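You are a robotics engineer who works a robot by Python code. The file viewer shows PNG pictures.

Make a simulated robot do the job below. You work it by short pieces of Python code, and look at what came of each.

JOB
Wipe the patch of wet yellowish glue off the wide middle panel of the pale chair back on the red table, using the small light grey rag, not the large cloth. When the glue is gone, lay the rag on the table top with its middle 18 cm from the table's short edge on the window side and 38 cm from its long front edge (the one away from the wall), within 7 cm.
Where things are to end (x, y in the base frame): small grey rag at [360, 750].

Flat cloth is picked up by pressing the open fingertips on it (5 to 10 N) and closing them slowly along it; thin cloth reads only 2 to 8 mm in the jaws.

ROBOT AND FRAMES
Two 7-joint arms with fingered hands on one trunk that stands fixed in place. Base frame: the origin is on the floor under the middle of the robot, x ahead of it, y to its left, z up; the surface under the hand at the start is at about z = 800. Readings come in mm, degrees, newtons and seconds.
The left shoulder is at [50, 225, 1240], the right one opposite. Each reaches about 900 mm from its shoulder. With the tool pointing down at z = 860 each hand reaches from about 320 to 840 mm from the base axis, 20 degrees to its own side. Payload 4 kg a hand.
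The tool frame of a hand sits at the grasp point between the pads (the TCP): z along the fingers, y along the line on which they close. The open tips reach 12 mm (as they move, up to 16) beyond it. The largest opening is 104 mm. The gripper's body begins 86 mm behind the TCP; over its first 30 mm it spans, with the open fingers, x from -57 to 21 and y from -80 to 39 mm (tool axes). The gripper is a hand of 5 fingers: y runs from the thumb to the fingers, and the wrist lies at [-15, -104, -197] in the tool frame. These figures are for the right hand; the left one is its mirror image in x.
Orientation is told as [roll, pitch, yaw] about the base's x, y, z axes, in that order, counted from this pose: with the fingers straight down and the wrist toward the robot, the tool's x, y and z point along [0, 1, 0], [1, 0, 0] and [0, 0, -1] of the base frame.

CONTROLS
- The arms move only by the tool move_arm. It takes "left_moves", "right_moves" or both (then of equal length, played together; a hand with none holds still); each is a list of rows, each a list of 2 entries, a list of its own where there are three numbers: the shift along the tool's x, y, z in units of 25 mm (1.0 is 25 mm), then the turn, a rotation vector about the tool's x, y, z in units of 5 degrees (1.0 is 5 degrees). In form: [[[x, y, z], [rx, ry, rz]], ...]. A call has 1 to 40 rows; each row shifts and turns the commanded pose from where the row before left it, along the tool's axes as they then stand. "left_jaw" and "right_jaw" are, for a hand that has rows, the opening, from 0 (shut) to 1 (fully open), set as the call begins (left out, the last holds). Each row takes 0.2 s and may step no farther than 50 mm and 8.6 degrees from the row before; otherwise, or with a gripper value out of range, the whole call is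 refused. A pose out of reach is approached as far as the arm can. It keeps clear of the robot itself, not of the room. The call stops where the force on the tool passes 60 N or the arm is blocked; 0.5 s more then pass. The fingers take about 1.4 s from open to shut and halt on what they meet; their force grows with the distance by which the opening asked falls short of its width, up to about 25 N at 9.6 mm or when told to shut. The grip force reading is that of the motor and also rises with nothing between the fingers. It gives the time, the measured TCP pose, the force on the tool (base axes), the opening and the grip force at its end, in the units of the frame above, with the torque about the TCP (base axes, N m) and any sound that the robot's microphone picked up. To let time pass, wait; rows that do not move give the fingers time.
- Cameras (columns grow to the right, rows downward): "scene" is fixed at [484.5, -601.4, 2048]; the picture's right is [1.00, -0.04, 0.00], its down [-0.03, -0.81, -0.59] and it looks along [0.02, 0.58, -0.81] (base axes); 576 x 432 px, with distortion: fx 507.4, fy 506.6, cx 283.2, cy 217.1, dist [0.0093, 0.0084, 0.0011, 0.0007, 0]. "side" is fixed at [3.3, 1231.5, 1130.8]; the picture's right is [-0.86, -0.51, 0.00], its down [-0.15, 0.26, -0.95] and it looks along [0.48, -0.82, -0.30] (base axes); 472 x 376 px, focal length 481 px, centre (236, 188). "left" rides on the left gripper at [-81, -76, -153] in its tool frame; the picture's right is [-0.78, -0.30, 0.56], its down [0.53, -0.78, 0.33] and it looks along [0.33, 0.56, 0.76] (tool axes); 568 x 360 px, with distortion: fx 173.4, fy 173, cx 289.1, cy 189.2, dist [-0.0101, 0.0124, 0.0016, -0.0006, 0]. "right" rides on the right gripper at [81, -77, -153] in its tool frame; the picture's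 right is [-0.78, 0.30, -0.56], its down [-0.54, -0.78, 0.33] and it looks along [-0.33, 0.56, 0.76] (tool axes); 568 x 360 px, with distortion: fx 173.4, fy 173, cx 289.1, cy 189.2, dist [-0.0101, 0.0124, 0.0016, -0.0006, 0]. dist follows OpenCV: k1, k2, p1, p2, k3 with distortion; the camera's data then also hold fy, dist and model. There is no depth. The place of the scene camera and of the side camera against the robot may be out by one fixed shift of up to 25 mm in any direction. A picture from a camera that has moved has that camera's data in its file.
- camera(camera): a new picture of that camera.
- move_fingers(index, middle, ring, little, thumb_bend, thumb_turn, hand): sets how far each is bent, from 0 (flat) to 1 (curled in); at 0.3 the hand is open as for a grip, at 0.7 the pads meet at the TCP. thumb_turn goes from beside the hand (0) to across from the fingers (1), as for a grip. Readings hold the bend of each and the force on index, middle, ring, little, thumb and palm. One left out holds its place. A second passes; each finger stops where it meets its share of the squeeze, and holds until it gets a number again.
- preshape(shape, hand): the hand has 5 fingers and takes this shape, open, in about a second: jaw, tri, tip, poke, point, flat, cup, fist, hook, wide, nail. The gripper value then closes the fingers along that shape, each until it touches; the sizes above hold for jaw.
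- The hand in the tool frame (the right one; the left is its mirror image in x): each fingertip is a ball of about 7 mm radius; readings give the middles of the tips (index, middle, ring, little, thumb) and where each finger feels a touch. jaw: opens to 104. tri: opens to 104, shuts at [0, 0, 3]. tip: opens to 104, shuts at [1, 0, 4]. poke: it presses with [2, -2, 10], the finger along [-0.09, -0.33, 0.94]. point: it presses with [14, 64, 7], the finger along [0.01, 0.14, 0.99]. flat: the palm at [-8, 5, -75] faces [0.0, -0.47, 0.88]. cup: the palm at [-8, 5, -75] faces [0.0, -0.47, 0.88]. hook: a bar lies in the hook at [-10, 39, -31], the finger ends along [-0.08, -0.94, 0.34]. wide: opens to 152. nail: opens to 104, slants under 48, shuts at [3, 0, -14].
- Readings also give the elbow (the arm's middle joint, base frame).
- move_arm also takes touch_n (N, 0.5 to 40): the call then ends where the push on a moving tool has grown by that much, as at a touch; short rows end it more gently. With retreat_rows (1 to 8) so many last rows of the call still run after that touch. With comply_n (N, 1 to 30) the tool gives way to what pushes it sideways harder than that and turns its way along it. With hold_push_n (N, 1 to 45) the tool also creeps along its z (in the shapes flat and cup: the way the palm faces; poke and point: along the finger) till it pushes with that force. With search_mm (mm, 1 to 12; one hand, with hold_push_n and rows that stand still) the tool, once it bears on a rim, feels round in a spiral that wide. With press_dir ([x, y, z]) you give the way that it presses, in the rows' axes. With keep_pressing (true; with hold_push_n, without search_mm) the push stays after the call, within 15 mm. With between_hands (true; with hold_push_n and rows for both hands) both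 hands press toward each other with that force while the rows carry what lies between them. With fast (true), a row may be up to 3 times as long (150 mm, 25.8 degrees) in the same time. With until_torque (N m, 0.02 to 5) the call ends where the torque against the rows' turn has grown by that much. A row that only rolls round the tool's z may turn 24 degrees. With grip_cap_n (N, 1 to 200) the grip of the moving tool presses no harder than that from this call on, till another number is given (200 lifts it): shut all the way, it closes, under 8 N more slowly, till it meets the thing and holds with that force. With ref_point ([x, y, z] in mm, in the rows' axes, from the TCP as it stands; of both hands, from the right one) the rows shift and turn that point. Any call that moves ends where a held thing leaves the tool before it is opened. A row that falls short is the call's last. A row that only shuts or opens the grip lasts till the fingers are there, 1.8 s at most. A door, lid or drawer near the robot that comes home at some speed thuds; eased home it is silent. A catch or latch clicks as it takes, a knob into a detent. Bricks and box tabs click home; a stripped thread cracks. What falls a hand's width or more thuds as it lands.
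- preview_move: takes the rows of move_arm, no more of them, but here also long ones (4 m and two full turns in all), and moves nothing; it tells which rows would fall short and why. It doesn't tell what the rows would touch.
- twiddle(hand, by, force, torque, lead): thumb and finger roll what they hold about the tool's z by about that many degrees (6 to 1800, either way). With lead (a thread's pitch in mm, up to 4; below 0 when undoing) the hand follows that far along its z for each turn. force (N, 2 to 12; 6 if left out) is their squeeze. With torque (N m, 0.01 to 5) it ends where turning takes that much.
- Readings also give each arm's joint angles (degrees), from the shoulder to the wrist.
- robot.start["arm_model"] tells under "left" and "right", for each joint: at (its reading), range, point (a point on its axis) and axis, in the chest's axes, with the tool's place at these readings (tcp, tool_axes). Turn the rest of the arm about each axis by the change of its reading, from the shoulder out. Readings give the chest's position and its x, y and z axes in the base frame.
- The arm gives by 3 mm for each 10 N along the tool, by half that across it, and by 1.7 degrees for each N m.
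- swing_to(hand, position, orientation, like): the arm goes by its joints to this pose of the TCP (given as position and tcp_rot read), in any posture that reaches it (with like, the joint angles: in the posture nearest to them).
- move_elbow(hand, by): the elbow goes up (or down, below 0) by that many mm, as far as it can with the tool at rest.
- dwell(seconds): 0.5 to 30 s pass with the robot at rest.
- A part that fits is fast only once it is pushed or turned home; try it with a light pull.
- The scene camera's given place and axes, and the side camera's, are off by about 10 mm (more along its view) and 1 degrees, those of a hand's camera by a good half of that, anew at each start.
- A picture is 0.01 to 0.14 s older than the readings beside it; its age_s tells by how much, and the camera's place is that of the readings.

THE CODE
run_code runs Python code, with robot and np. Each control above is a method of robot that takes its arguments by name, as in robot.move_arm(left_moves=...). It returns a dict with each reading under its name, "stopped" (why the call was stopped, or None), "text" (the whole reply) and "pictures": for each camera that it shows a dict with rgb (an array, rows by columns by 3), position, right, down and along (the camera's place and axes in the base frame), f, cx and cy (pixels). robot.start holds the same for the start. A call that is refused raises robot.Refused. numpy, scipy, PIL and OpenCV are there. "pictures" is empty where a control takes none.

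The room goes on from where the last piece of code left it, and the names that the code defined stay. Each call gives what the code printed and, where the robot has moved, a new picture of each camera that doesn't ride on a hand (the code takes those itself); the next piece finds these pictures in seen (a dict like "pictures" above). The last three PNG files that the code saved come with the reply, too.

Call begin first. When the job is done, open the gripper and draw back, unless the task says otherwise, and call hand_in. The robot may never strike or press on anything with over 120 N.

Request:
begin()

```text
The code runs in /workdir/runs/start0.
t: 0.0
left_position: [378.4, 515.9, 1063.7]
left_tcp_rot: [-0.1, 0.0, 27.2]
left_force: [-0.5, 0.6, 0.5]
left_moment: [-0.01, 0.0, -0.01]
left_width: 103.5
left_gripper_force: 0.2
left_shape: jaw
left_bend: [0.3, 0.3, 0.3, 0.3, 0.3, 0.97]
left_finger forces: [0.1, 0.0, 0.0, 0.0, 0.0, 0.0]
left_fingertips: [[-5.7, 58.1, 2.5], [11.3, 59.1, 3.6], [27.8, 60.4, -0.2], [43.6, 56.9, -19.0], [-0.5, -58.9, 1.4]]
left_joint angles: [-30.5, 63.8, 51.5, 126.2, 56.6, -88.7, 37.9]
left_elbow: [-13.2, 550.2, 1111.3]
right_position: [623.4, 0.1, 1085.5]
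right_tcp_rot: [0.1, 0.1, 27.2]
right_force: [-0.3, 0.3, -0.2]
right_moment: [0.02, -0.03, 0.02]
right_width: 103.7
right_gripper_force: 0.1
right_shape: jaw
right_bend: [0.3, 0.3, 0.3, 0.3, 0.3, 0.97]
right_finger forces: [0.0, 0.0, 0.1, 0.0, 0.0, 0.0]
right_fingertips: [[5.7, 58.2, 2.9], [-11.4, 59.6, 3.3], [-28.8, 58.4, -0.4], [-42.7, 57.1, -18.8], [0.1, -58.0, 1.7]]
right_joint angles: [69.4, 15.8, -52.8, 88.1, 47.4, -86.3, 28.1]
right_elbow: [373.1, -304.8, 1130.8]
chest position: [-0.2, -0.2, 1240.7]
chest axes: [[1.0, 0.0, 0.0], [0.0, 1.0, 0.0], [0.0, 0.0, 1.0]]
at 0 s; pictures: scene, side
```

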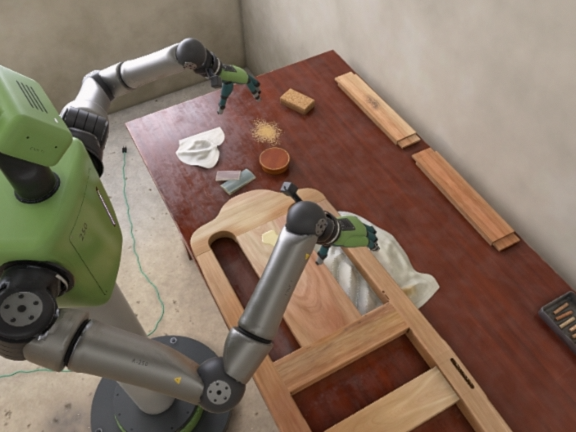

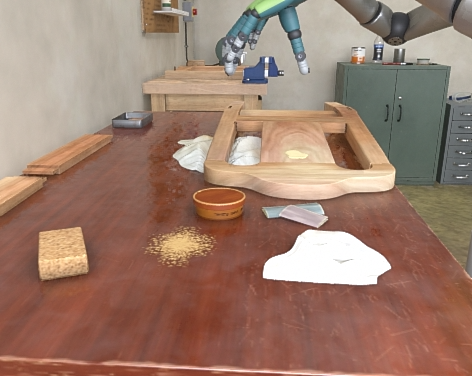

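```python
import numpy as np, cv2
from PIL import Image
print(robot.start.keys())
P={}
for c in ['scene','side','left','right']:
    r=robot.camera(camera=c)
    P[c]=r['pictures'][c]
    print(c,{k:v for k,v in P[c].items() if k!='rgb'})
def save(name,img,s=2,crop=None):
    if crop: img=img[crop[1]:crop[3],crop[0]:crop[2]]
    Image.fromarray(cv2.resize(img,None,fx=s,fy=s,interpolation=cv2.INTER_CUBIC)).save(name)
save('scene.png',P['scene']['rgb'],2.5)
save('left.png',P['left']['rgb'],2)
save('right.png',P['right']['rgb'],2)
print(robot.start['arm_model'])
```

```text
dict_keys(['stopped', 'text', 't', 'left_position', 'left_tcp_rot', 'left_force', 'left_moment', 'left_width', 'left_gripper_force', 'left_shape', 'left_bend', 'left_finger forces', 'left_fingertips', 'left_joint angles', 'left_elbow', 'right_position', 'right_tcp_rot', 'right_force', 'right_moment', 'right_width', 'right_gripper_force', 'right_shape', 'right_bend', 'right_finger forces', 'right_fingertips', 'right_joint angles', 'right_elbow', 'chest position', 'chest axes', 'pictures', 'arm_model'])
scene {'position': array([ 484.5, -601.4, 2048. ]), 'right': array([ 0.9993, -0.0383,  0.    ]), 'down': array([-0.031 , -0.8101, -0.5854]), 'along': array([ 0.0224,  0.585 , -0.8107]), 'f': 507.4, 'cx': 283.2, 'cy': 217.1, 'fy': 506.6, 'dist': array([0.0093, 0.0084, 0.0011, 0.0007, 0.    ]), 'model': 'radial', 'age_s': 0.094}
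side {'position': array([   3.3, 1231.5, 1130.8]), 'right': array([-0.8628, -0.5055,  0.    ]), 'down': array([-0.1506,  0.257 , -0.9546]), 'along': array([ 0.4825, -0.8237, -0.2978]), 'f': 480.8, 'cx': 236.0, 'cy': 188.0, 'age_s': 0.061}
left {'position': array([ 348.4,  408.4, 1216.6]), 'right': array([ 0.0916, -0.8255, -0.557 ]), 'down': array([-0.9354,  0.1207, -0.3326]), 'along': array([ 0.3418,  0.5515, -0.761 ]), 'f': 173.4, 'cx': 289.1, 'cy': 189.2, 'fy': 173.0, 'dist': array([-0.0101,  0.0124,  0.0016, -0.0006,  0.    ]), 'model': 'radial', 'age_s': 0.028}
right {'position': array([ 518.7,   37.4, 1237.6]), 'right': array([ 0.6193, -0.5532,  0.5572]), 'down': array([-0.4445, -0.832 , -0.3322]), 'along': array([ 0.6474, -0.042 , -0.7611]), 'f': 173.4, 'cx': 289.1, 'cy': 189.2, 'fy': 173.0, 'dist': array([-0.0101,  0.0124,  0.0016, -0.0006,  0.    ]), 'model': 'radial', 'age_s': 0.056}
{'left': {'at': [-30.54, 63.82, 51.5, 126.21, 56.64, -88.74, 37.9], 'range': [[-66.0, 170.0], [-23.0, 147.0], [-147.0, 147.0], [2.0, 144.0], [-164.0, 164.0], [-115.0, 115.0], [-172.0, 172.0]], 'point': [[50.0, 155.0, 0.0], [50.0, 225.0, 0.0], [26.5, 319.2, -39.9], [-10.6, 546.0, -127.2], [86.4, 538.0, -81.7], [277.8, 481.5, 21.0], [307.2, 496.7, -23.0]], 'axis': [[0.0, -1.0, 0.0], [0.8613, 0.0, -0.5081], [0.2242, -0.8974, 0.38], [0.3901, -0.2747, -0.8788], [-0.853, 0.2516, -0.4573], [-0.0751, -0.9262, -0.3695], [-0.5351, -0.2752, 0.7987]], 'slides': [False, False, False, False, False, False, False], 'tcp': [377.5, 515.9, -176.3], 'tool_axes': [[-0.4576, 0.8892, -0.0001], [0.8892, 0.4576, -0.0001], [0.0, -0.0002, -1.0]]}, 'right': {'at': [69.41, 15.82, -52.85, 88.14, 47.42, -86.26, 28.1], 'range': [[-66.0, 170.0], [-23.0, 147.0], [-147.0, 147.0], [2.0, 144.0], [-164.0, 164.0], [-115.0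, 115.0], [-172.0, 172.0]], 'point': [[50.0, -155.0, 0.0], [50.0, -225.0, 0.0], [144.6, -253.6, -35.5], [373.6, -305.1, -108.6], [438.3, -231.0, -65.3], [538.1, -61.0, 41.9], [567.5, -45.9, -2.0]], 'axis': [[0.0, -1.0, 0.0], [-0.3517, 0.0, -0.9361], [0.9007, -0.2726, -0.3383], [0.1262, -0.5811, 0.804], [0.4449, 0.7576, 0.4777], [0.7382, -0.6122, 0.2834], [0.535, 0.2755, -0.7986]], 'slides': [False, False, False, False, False, False, False], 'tcp': [624.1, 0.1, -155.3], 'tool_axes': [[-0.4577, 0.8891, 0.0001], [0.8891, 0.4577, 0.0], [0.0, 0.0, -1.0]]}}
at 0 s; pictures: scene.png, left.png, right.png
```

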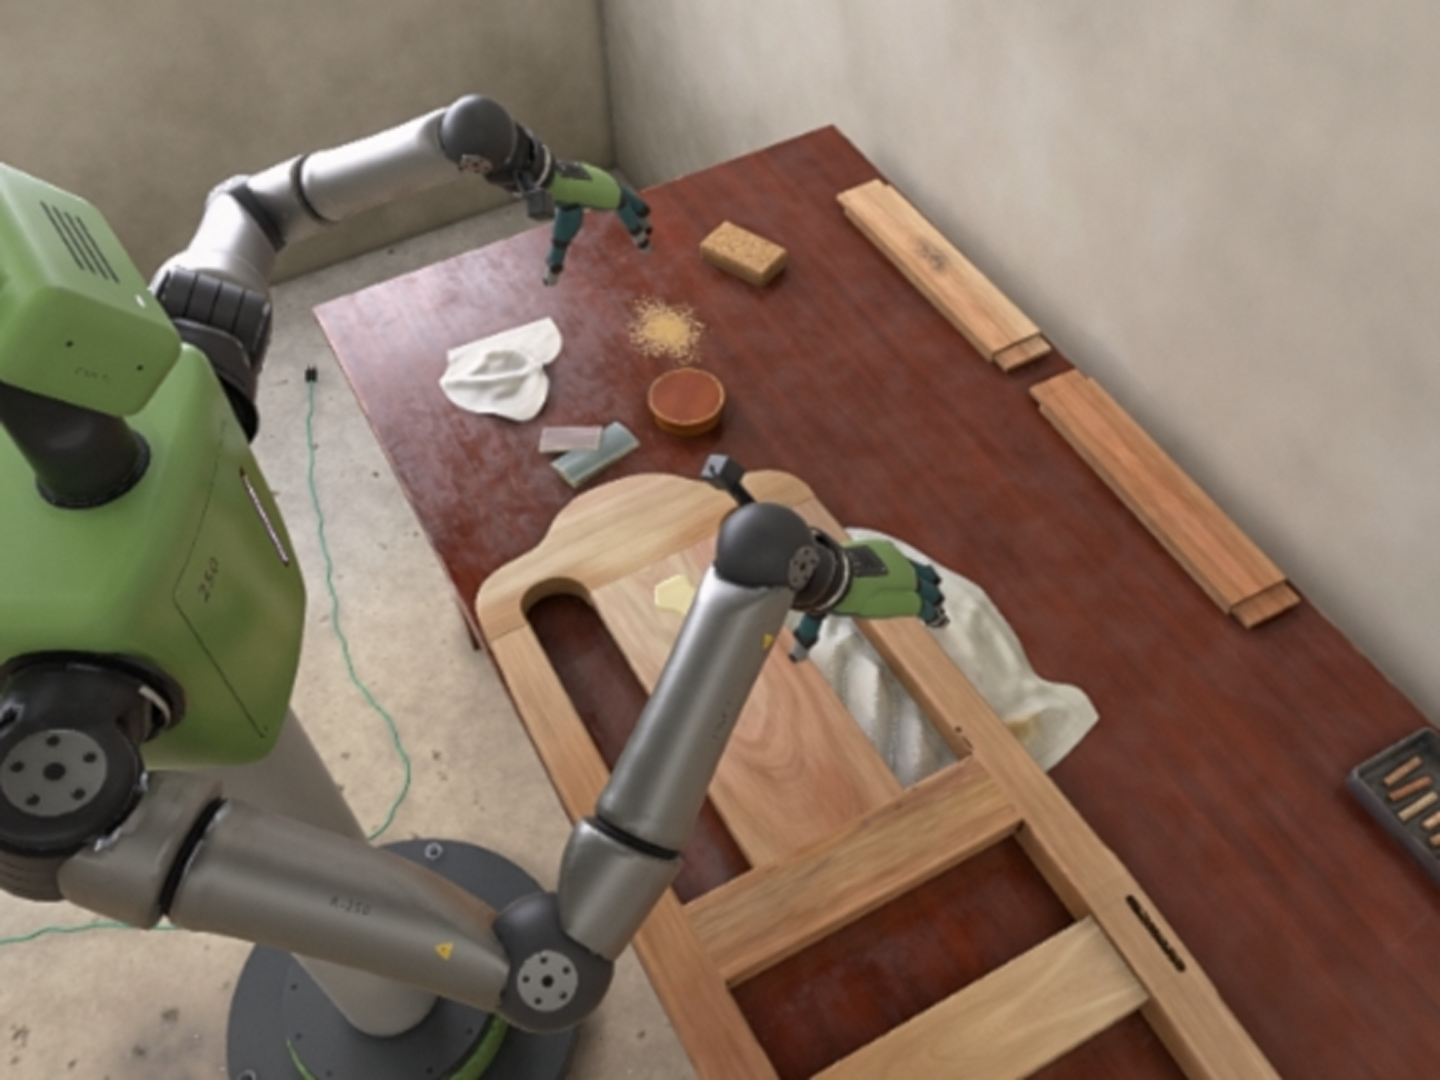

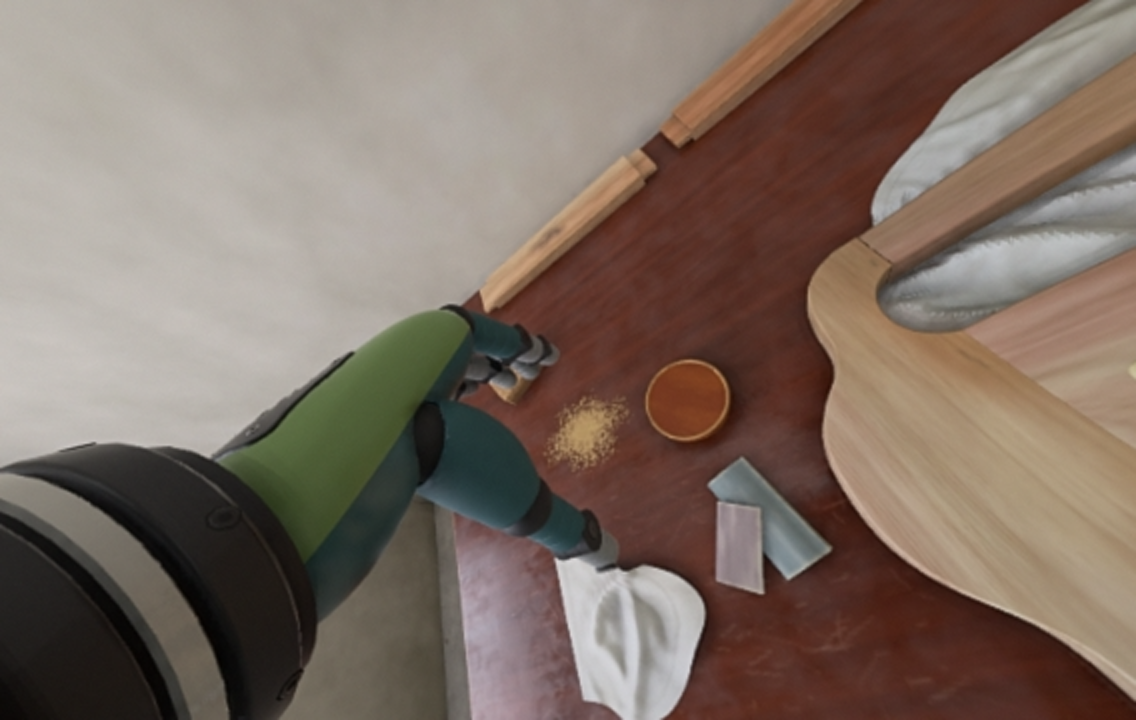

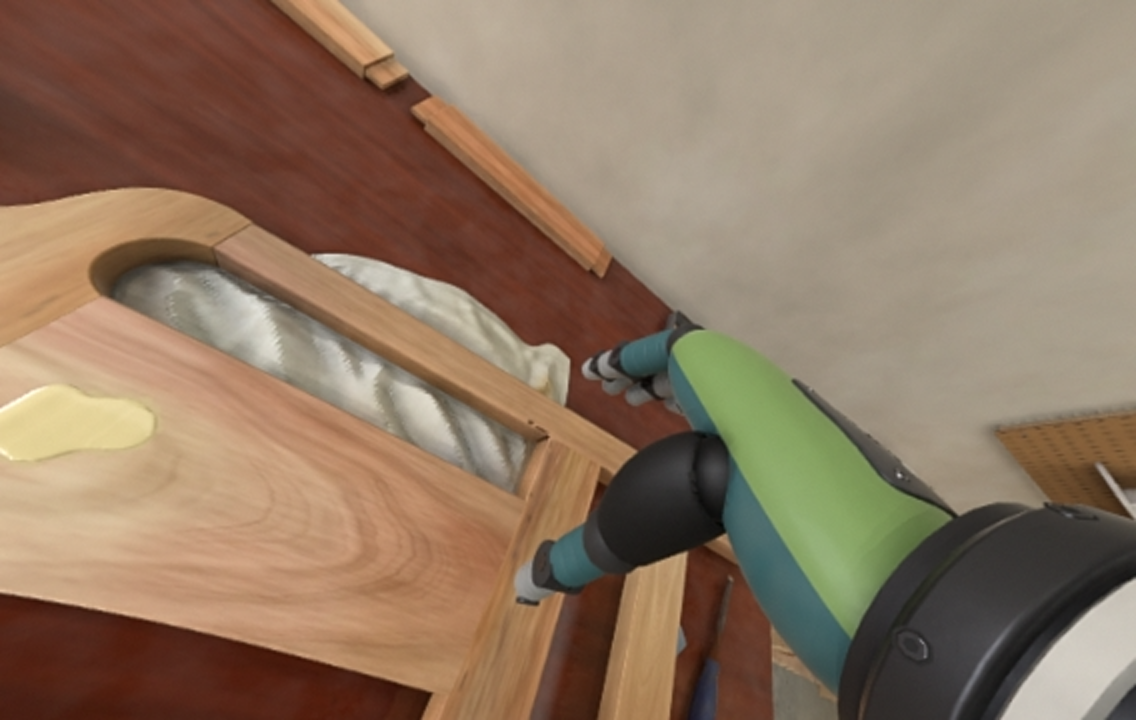

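```python
from scipy.spatial.transform import Rotation as Rot
def ray(p,u,v):
    K=np.array([[p['f'],0,p['cx']],[0,p.get('fy',p['f']),p['cy']],[0,0,1]])
    d=np.array(p.get('dist',np.zeros(5)),float)
    xy=cv2.undistortPoints(np.array([[[u,v]]],float),K,d)[0,0]
    r=xy[0]*np.array(p['right'])+xy[1]*np.array(p['down'])+np.array(p['along'])
    return np.array(p['position'],float),r/np.linalg.norm(r)
def onz(p,u,v,z):
    o,r=ray(p,u,v); return o+r*(z-o[2])/r[2]
def tri(*obs):
    A=np.zeros((3,3));b=np.zeros(3);rs=[]
    for p,u,v in obs:
        o,r=ray(p,u,v);M=np.eye(3)-np.outer(r,r);A+=M;b+=M@o;rs.append((o,M))
    x=np.linalg.solve(A,b)
    return x.round(1),[round(float(np.linalg.norm(M@(x-o))),1) for o,M in rs]
def proj(p,X):
    X=np.atleast_2d(np.array(X,float))-p['position']
    c=np.stack([X@p['right'],X@p['down'],X@p['along']],1)
    K=np.array([[p['f'],0,p['cx']],[0,p.get('fy',p['f']),p['cy']],[0,0,1]])
    d=np.array(p.get('dist',np.zeros(5)),float)
    return cv2.projectPoints(c,np.zeros(3),np.zeros(3),K,d)[0][:,0]
S,D,L,R_=P['scene'],P['side'],P['left'],P['right']
print('bowl',tri((S,686/2.5,396/2.5),(D,219,196),(L,688/2,400/2)))
print('dust',tri((S,667/2.5,330/2.5),(D,180,245),(L,587/2,432/2)))
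print('glue',tri((D,297,154),(R_,70/2,424/2)))
print('rag',tri((S,500/2.5,368/2.5),(D,328,256),(L,630/2,640/2)))
for n,uv in dict(c1=(314,309),c2=(833,125),e=(475,620),rag=(500,368)).items():
    print(n,onz(S,uv[0]/2.5,uv[1]/2.5,800))
def ortho(p,z,x0,x1,y0,y1,s=1.0):
    # picture: up = +x, left = +y
    xs=np.arange(x1,x0,-1/s);ys=np.arange(y1,y0,-1/s)
    X,Y=np.meshgrid(xs,ys,indexing='ij')
    pts=np.stack([X.ravel(),Y.ravel(),np.full(X.size,z)],1)
    Q=pts-p['position'];c=np.stack([Q@p['right'],Q@p['down'],Q@p['along']],1)
    x=c[:,0]/c[:,2];y=c[:,1]/c[:,2];k=np.array(p.get('dist',np.zeros(5)),float);r2=x*x+y*y
    f=1+k[0]*r2+k[1]*r2*r2
    xd=x*f+2*k[2]*x*y+k[3]*(r2+2*x*x);yd=y*f+k[2]*(r2+2*y*y)+2*k[3]*x*y
    u=(xd*p['f']+p['cx']);v=(yd*p.get('fy',p['f'])+p['cy'])
    u[c[:,2]<1]=-10
    im=cv2.remap(p['rgb'],u.reshape(X.shape).astype(np.float32),v.reshape(X.shape).astype(np.float32),cv2.INTER_CUBIC)
    im=im.copy()
    for gx in range(int(np.ceil(x0/50)*50),int(x1),50):
        for gy in range(int(np.ceil(y0/50)*50),int(y1),50):
            c_=(int((y1-gy)*s),int((x1-gx)*s))
            cv2.drawMarker(im,c_,(0,255,255),cv2.MARKER_CROSS,6,1)
    for gx in range(int(np.ceil(x0/50)*50),int(x1),50):
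        cv2.putText(im,str(gx),(2,int((x1-gx)*s)),cv2.FONT_HERSHEY_SIMPLEX,0.4,(0,0,255),1)
    for gy in range(int(np.ceil(y0/50)*50),int(y1),50):
        cv2.putText(im,str(gy),(int((y1-gy)*s)-10,12),cv2.FONT_HERSHEY_SIMPLEX,0.4,(0,0,255),1)
    return im
Image.fromarray(ortho(S,800,-50,950,-200,1100,1)).save('o1.png')
Image.fromarray(ortho(L,800,50,650,200,900,1.6)).save('o2.png')
save('side.png',D['rgb'],3)
```

```text
bowl (array([478.8, 510.7, 842.3]), [21.0, 14.2, 16.0])
dust (array([455.8, 663.6, 809.5]), [21.4, 12.3, 16.6])
glue (array([449.1, 185.9, 864.7]), [2.8, 2.8])
rag (array([230.9, 591.2, 815.8]), [21.6, 12.5, 11.5])
c1 [-16.72951676 724.43188107 800.        ]
c2 [ 749.09192711 1112.78672579  800.        ]
e [244.11580116 198.77714525 800.        ]
rag [249.86521832 600.808189   800.        ]
at 0 s; pictures: o1.png, o2.png, side.png
```

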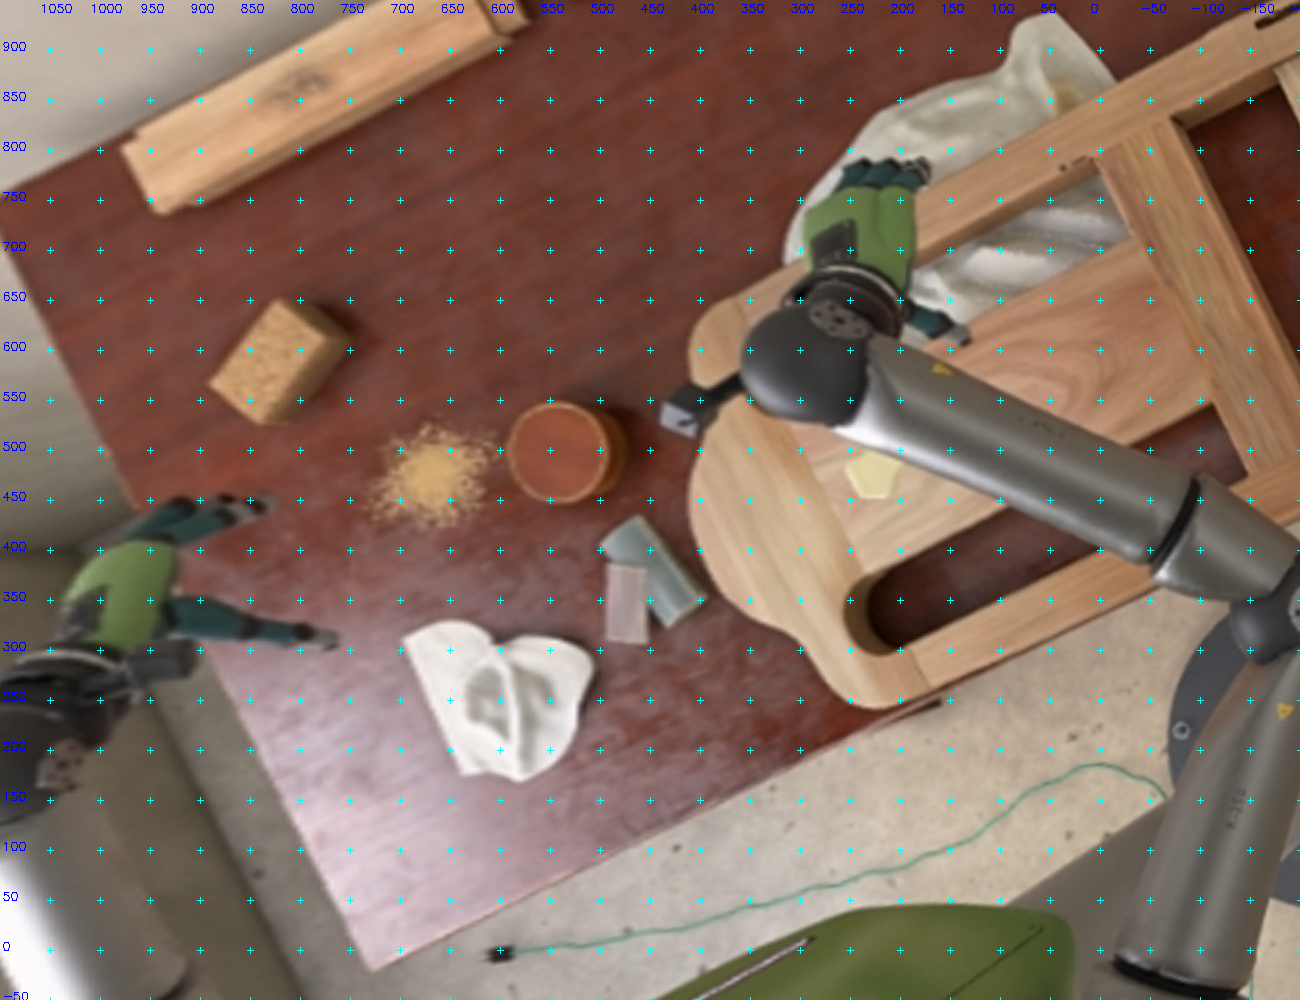

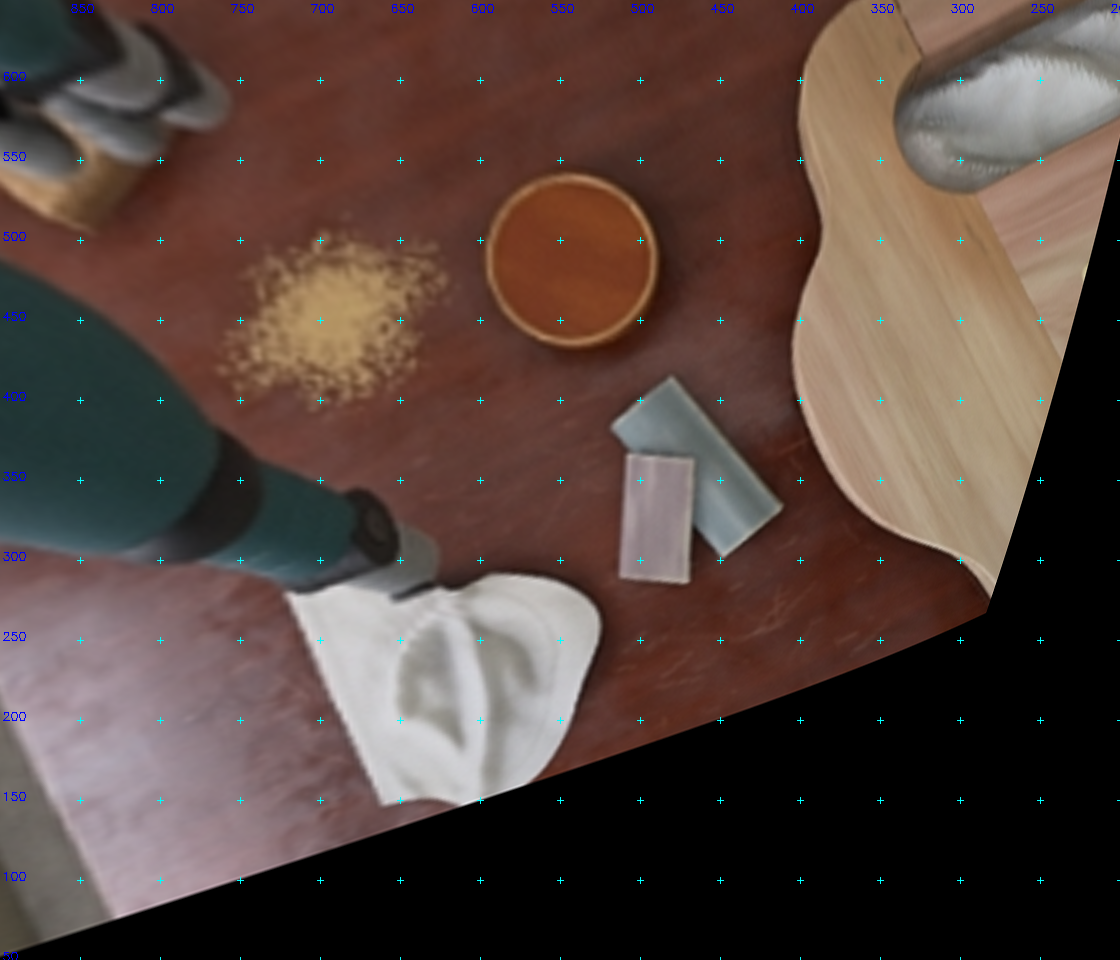

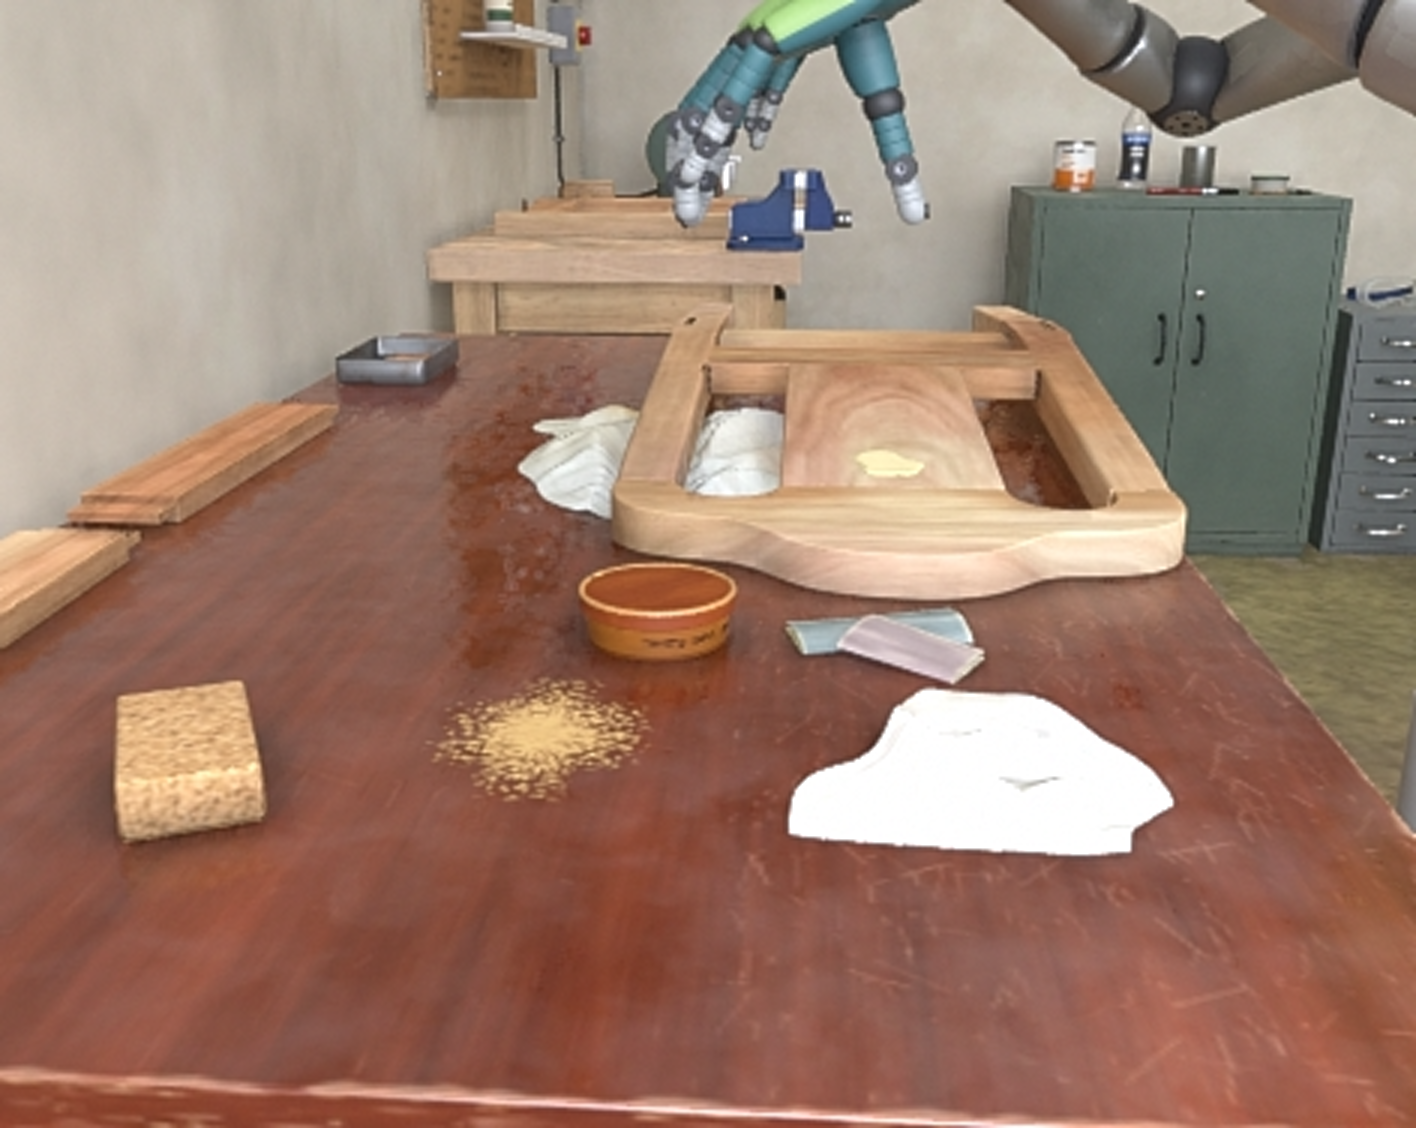

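```python
R0=np.array([[0,1,0],[1,0,0],[0,0,-1]],float).T
def Rm(rpy): return Rot.from_euler('xyz',rpy,degrees=True).as_matrix()@R0
def rpy_of(R): return Rot.from_matrix(R@R0.T).as_euler('xyz',degrees=True)
st=dict(robot.start)
def upd(r):
    for k,v in r.items():
        if k not in('pictures',): st[k]=v
    return r
def pose(h): return np.array(st[h+'_position'],float),Rm(st[h+'_tcp_rot'])
def mkrows(p0,Ra,way,step=30,ang=6):
    rows=[]
    for p1,Rb in way:
        p1=np.array(p1,float)
        if Rb is None: Rb=Ra
        elif np.shape(Rb)==(3,): Rb=Rm(Rb)
        rv=Rot.from_matrix(Ra.T@Rb).as_rotvec()
        n=max(1,int(np.ceil(np.linalg.norm(p1-p0)/step-1e-6)),int(np.ceil(np.degrees(np.linalg.norm(rv))/ang-1e-6)))
        dR=Rot.from_rotvec(rv/n).as_matrix();Rc=Ra.copy()
        for i in range(n):
            rows.append([(Rc.T@(p1-p0)/n/25).tolist(),(np.degrees(rv/n)/5).tolist()])
            Rc=Rc@dR
        p0,Ra=p1,Rb
    return rows
def show(h,r=None):
    print(h,'t',st['t'],'pos',st[h+'_position'],'rot',st[h+'_tcp_rot'],'F',st[h+'_force'],'M',st[h+'_moment'],'w',st[h+'_width'],'gf',st[h+'_gripper_force'],'ff',st[h+'_finger forces'],'stopped',st['stopped'])
def go(h,way,step=30,ang=6,jaw=None,prev=False,**kw):
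    p0,Ra=pose(h)
    rows=mkrows(p0,Ra,way,step,ang)
    if prev:
        r=robot.preview_move(**{h+'_moves':rows});print(r['text']);return r
    for i in range(0,len(rows),40):
        a={h+'_moves':rows[i:i+40]}
        if jaw is not None:a[h+'_jaw']=jaw
        r=upd(robot.move_arm(**a,**kw))
        if r['stopped']:break
    show(h);return r
def cam(c):
    return robot.camera(camera=c)['pictures'][c]
go('right',[([560,0,1070],[0,0,95])],prev=True)
go('left',[([300,640,1000],[0,0,60])],prev=True)
go('left',[([230,605,810],[0,0,60])],prev=True)
go('left',[([230,605,810],[0,0,27])],prev=True)
go('left',[([230,605,810],[0,0,0])],prev=True)
go('left',[([460,185,840],[0,0,0])],prev=True)
go('left',[([460,185,840],[0,0,-60])],prev=True)
go('left',[([460,185,840],[0,0,27])],prev=True)
```

```text
every row is in reach
right fingertips at the last pose, as now bent (base frame): [[550.0, 57.0, 1066.0], [567.0, 60.0, 1065.0], [584.0, 61.0, 1069.0], [599.0, 61.0, 1088.0], [566.0, -59.0, 1067.0]]
every row is in reach
left fingertips at the last pose, as now bent (base frame): [[333.0, 687.0, 997.0], [319.0, 697.0, 996.0], [305.0, 706.0, 1000.0], [290.0, 711.0, 1019.0], [270.0, 589.0, 998.0]]
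every row is in reach
left fingertips at the last pose, as now bent (base frame): [[263.0, 652.0, 807.0], [249.0, 662.0, 806.0], [234.0, 671.0, 810.0], [220.0, 676.0, 829.0], [199.0, 554.0, 808.0]]
every row is in reach
left fingertips at the last pose, as now bent (base frame): [[283.0, 627.0, 807.0], [277.0, 642.0, 806.0], [270.0, 658.0, 810.0], [260.0, 670.0, 829.0], [176.0, 579.0, 808.0]]
every row is in reach
left fingertips at the last pose, as now bent (base frame): [[287.0, 599.0, 807.0], [288.0, 616.0, 806.0], [289.0, 633.0, 810.0], [286.0, 648.0, 829.0], [170.0, 605.0, 808.0]]
every row is in reach
left fingertips at the last pose, as now bent (base frame): [[517.0, 180.0, 836.0], [518.0, 197.0, 835.0], [519.0, 214.0, 839.0], [516.0, 229.0, 858.0], [400.0, 185.0, 837.0]]
every row is in reach
left fingertips at the last pose, as now bent (base frame): [[483.0, 132.0, 836.0], [498.0, 140.0, 835.0], [513.0, 148.0, 839.0], [525.0, 158.0, 858.0], [430.0, 236.0, 838.0]]
every row is in reach
left fingertips at the last pose, as now bent (base frame): [[514.0, 206.0, 836.0], [507.0, 222.0, 835.0], [500.0, 237.0, 839.0], [491.0, 249.0, 858.0], [407.0, 158.0, 837.0]]
at 0 s; pictures: scene, side
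```

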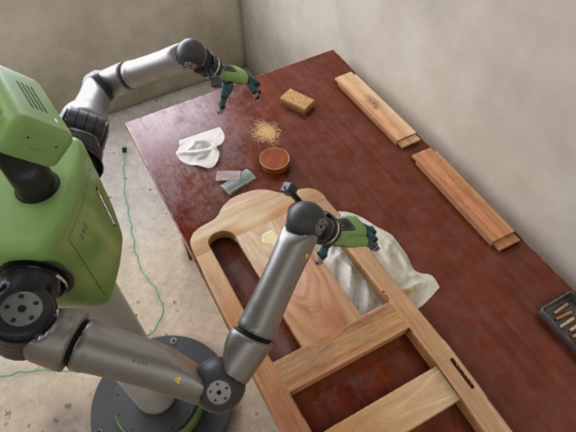

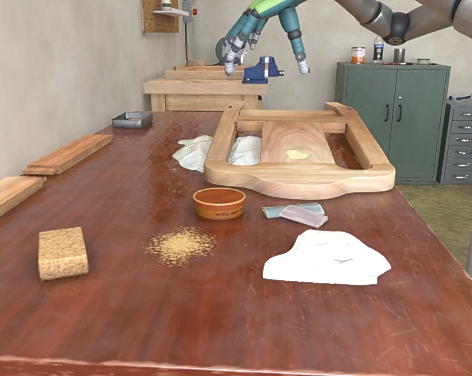

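```python
go('right',[([590,110,1000],[0,0,70])])
R2=cam('right')
go('left',[([260,640,960],[0,0,27])])
L2=cam('left')
save('r.png',R2['rgb'],2);save('l.png',L2['rgb'],2)
print(st['left_elbow'],st['left_joint angles'],st['right_elbow'])
```

```text
right t 2.1 pos [589.2, 108.9, 998.5] rot [0.1, 0.1, 69.9] F [0.2, -0.7, -0.3] M [0.04, -0.06, 0.02] w 103.7 gf 0.1 ff [0.0, 0.1, 0.0, 0.0, 0.0, 0.0] stopped None
left t 4.0 pos [259.6, 640.1, 958.1] rot [-0.2, 0.0, 27.2] F [0.3, -0.1, -1.0] M [0.02, -0.03, 0.0] w 103.5 gf 0.0 ff [0.0, 0.0, 0.1, 0.1, 0.1, 0.0] stopped None
[-112.6, 460.2, 1038.7] [-40.7, 39.2, 65.3, 113.8, 57.9, -75.7, 2.2] [370.9, -240.1, 1099.8]
at 4 s; pictures: scene, side, r.png, l.png
```

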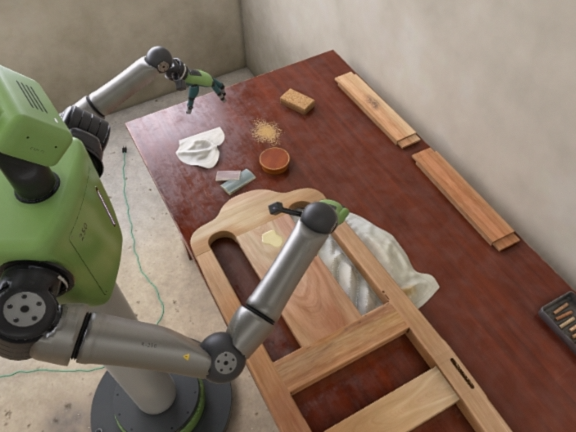

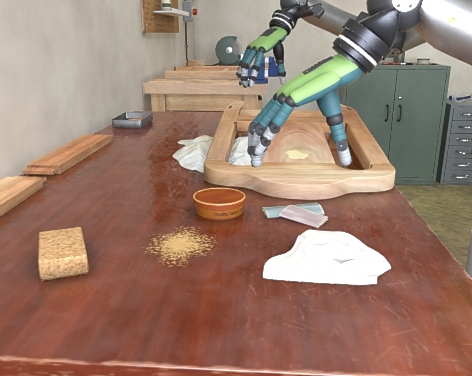

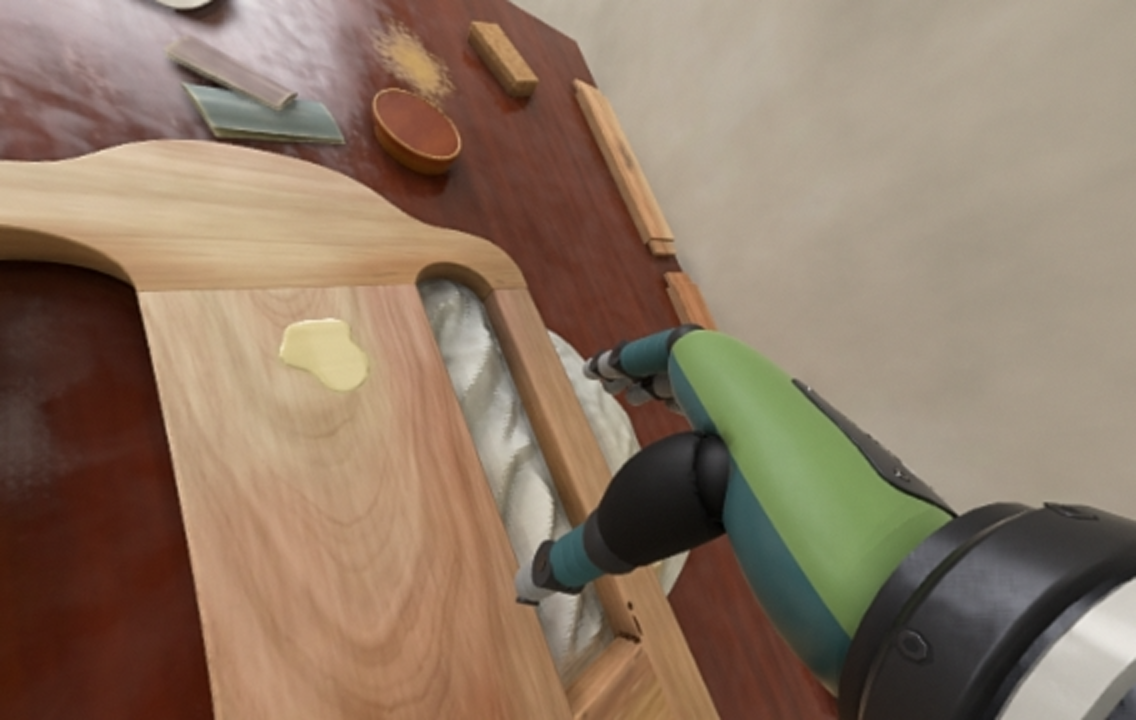

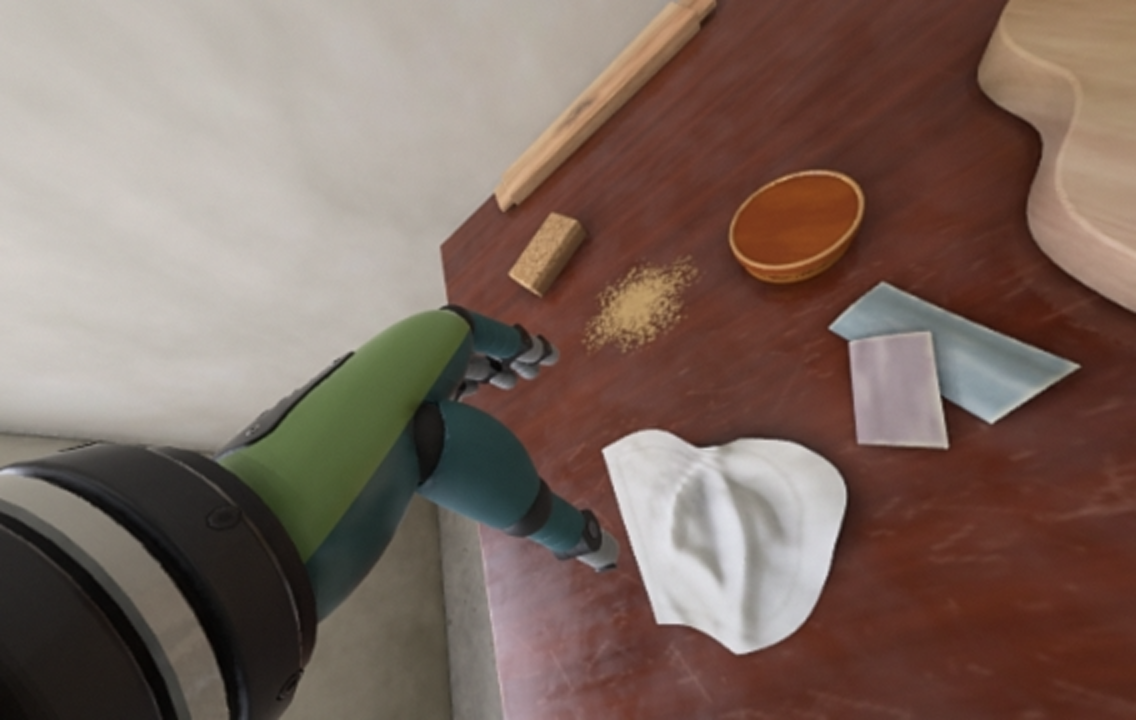

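```python
def t2(a,ua,b,ub): return tri((a,ua[0]/2,ua[1]/2),(b,ub[0]/2,ub[1]/2))
print('panel top right',t2(R_,(103,296),R2,(417,284)))
print('panel bottom right',t2(R_,(524,499),R2,(566,694)))
print('stile joint',t2(R_,(251,224),R2,(527,289)))
print('glue',t2(R_,(72,424),R2,(325,353)))
print('glue tip',t2(R_,(156,425),R2,(350,389)))
print('sandpaper',t2(L,(787,580),L2,(991,422)),t2(L,(831,549),L2,(1080,367)),t2(L,(764,593),L2,(948,448)))
print('rag corner',t2(L,(584,700),L2,(657,622)))
print('bowl',t2(L,(688,400),L2,(797,221)))
print('ridge',t2(L,(628,600),L2,(735,510)))
Image.fromarray(ortho(L2,803,100,400,450,780,3)).save('o1.png')
Image.fromarray(ortho(R2,840,250,750,-100,450,2)).save('o2.png')
save('l.png',L2['rgb'],6,(280,190,450,345))
```

```text
panel top right (array([501.4, 257.8, 879.9]), [3.3, 3.3])
panel bottom right (array([683.1, -60. , 842. ]), [3.8, 3.8])
stile joint (array([604.7, 305.3, 872.7]), [4.2, 4.2])
glue (array([462.9, 160.8, 921.4]), [2.9, 2.9])
glue tip (array([480.2, 157.7, 878.7]), [4.6, 4.6])
sandpaper (array([300.5, 447. , 805.7]), [1.5, 1.5]) (array([331.1, 409.9, 805.6]), [1.9, 1.9]) (array([285.6, 467.2, 803.1]), [1.8, 1.8])
rag corner (array([149.9, 653.4, 808. ]), [1.1, 1.1])
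bowl (array([472.7, 525.9, 830.9]), [2.4, 2.4])
ridge (array([245. , 599.5, 804.4]), [11.5, 11.5])
at 4 s; pictures: o1.png, o2.png, l.png
```

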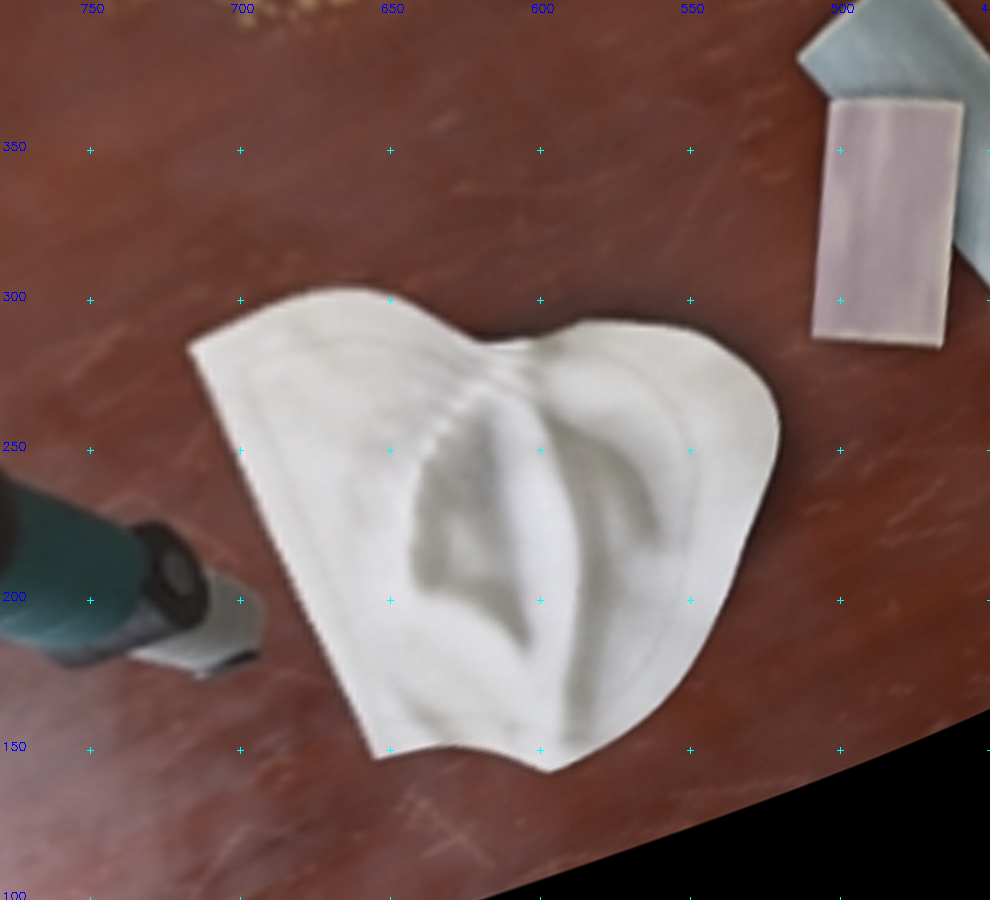

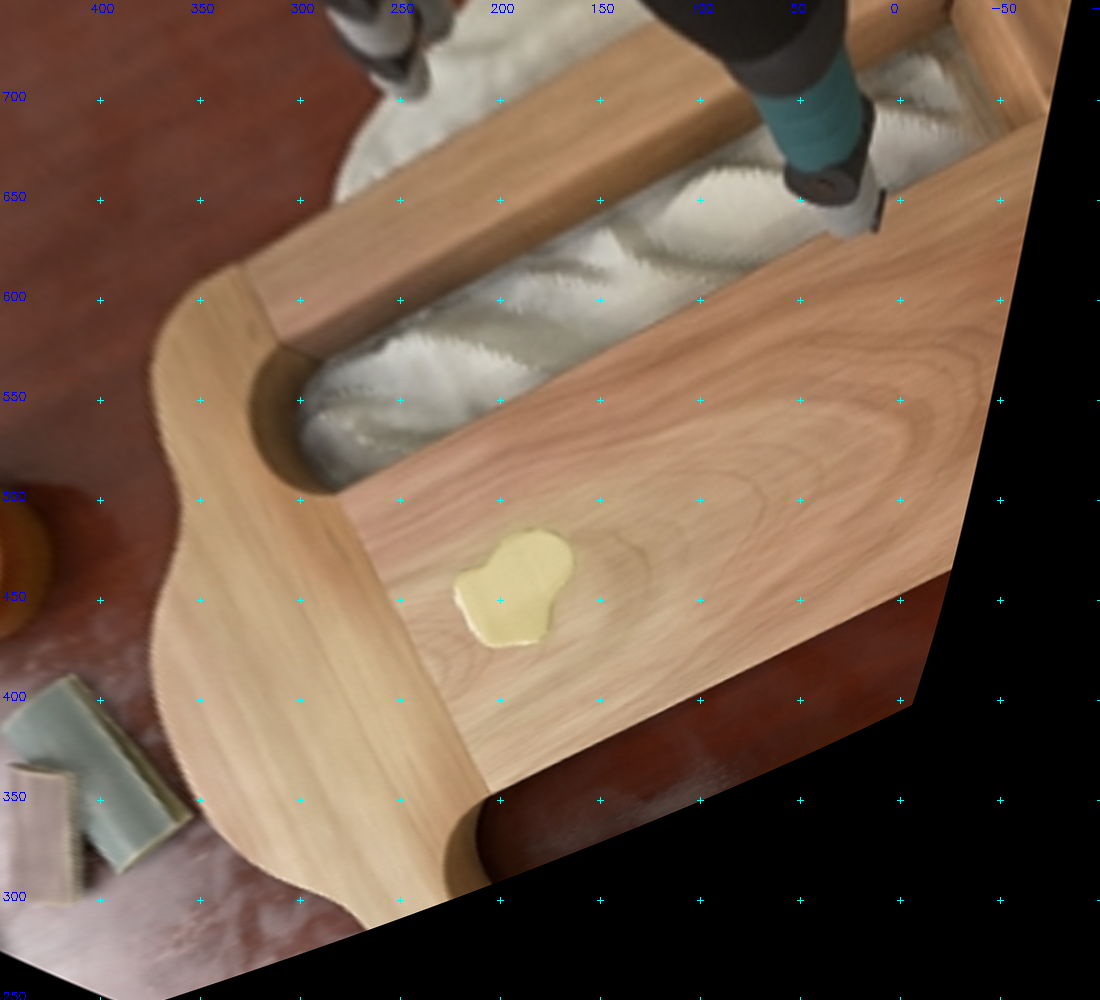

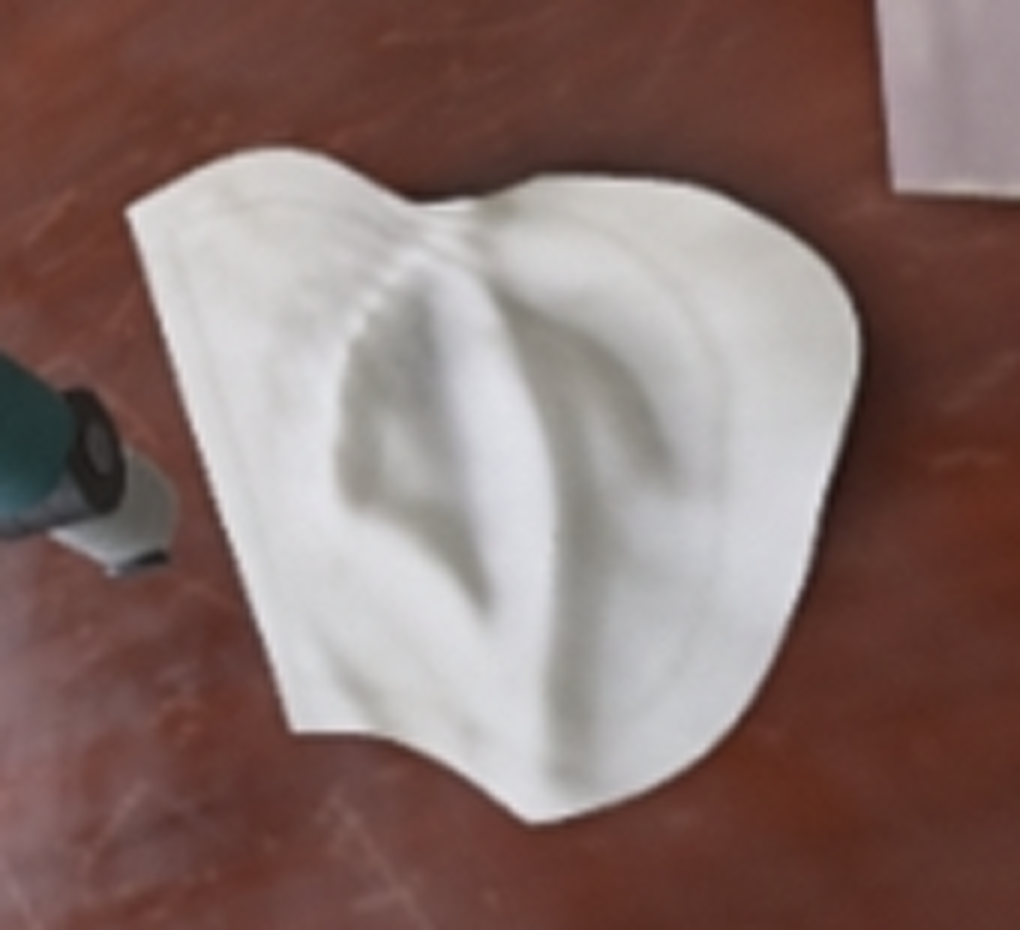

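```python
go('right',[([480,170,1020],[0,0,70])])
R3=cam('right')
go('right',[([560,20,1000],[0,0,100])])
R4=cam('right')
save('r3.png',R3['rgb'],2);save('r4.png',R4['rgb'],2)
```

```text
right t 5.5 pos [482.5, 172.4, 1020.4] rot [-0.3, 0.4, 70.0] F [0.2, -0.2, -1.0] M [0.03, 0.0, 0.03] w 103.7 gf 0.1 ff [0.0, 0.1, 0.0, 0.0, 0.1, 0.1] stopped None
right t 7.2 pos [562.0, 18.2, 1000.7] rot [-0.2, -0.7, 100.3] F [-0.3, -0.6, 1.0] M [0.0, 0.0, -0.03] w 103.4 gf 0.1 ff [0.0, 0.0, 0.0, 0.1, 0.0, 0.0] stopped None
at 7 s; pictures: scene, side, r3.png, r4.png
```

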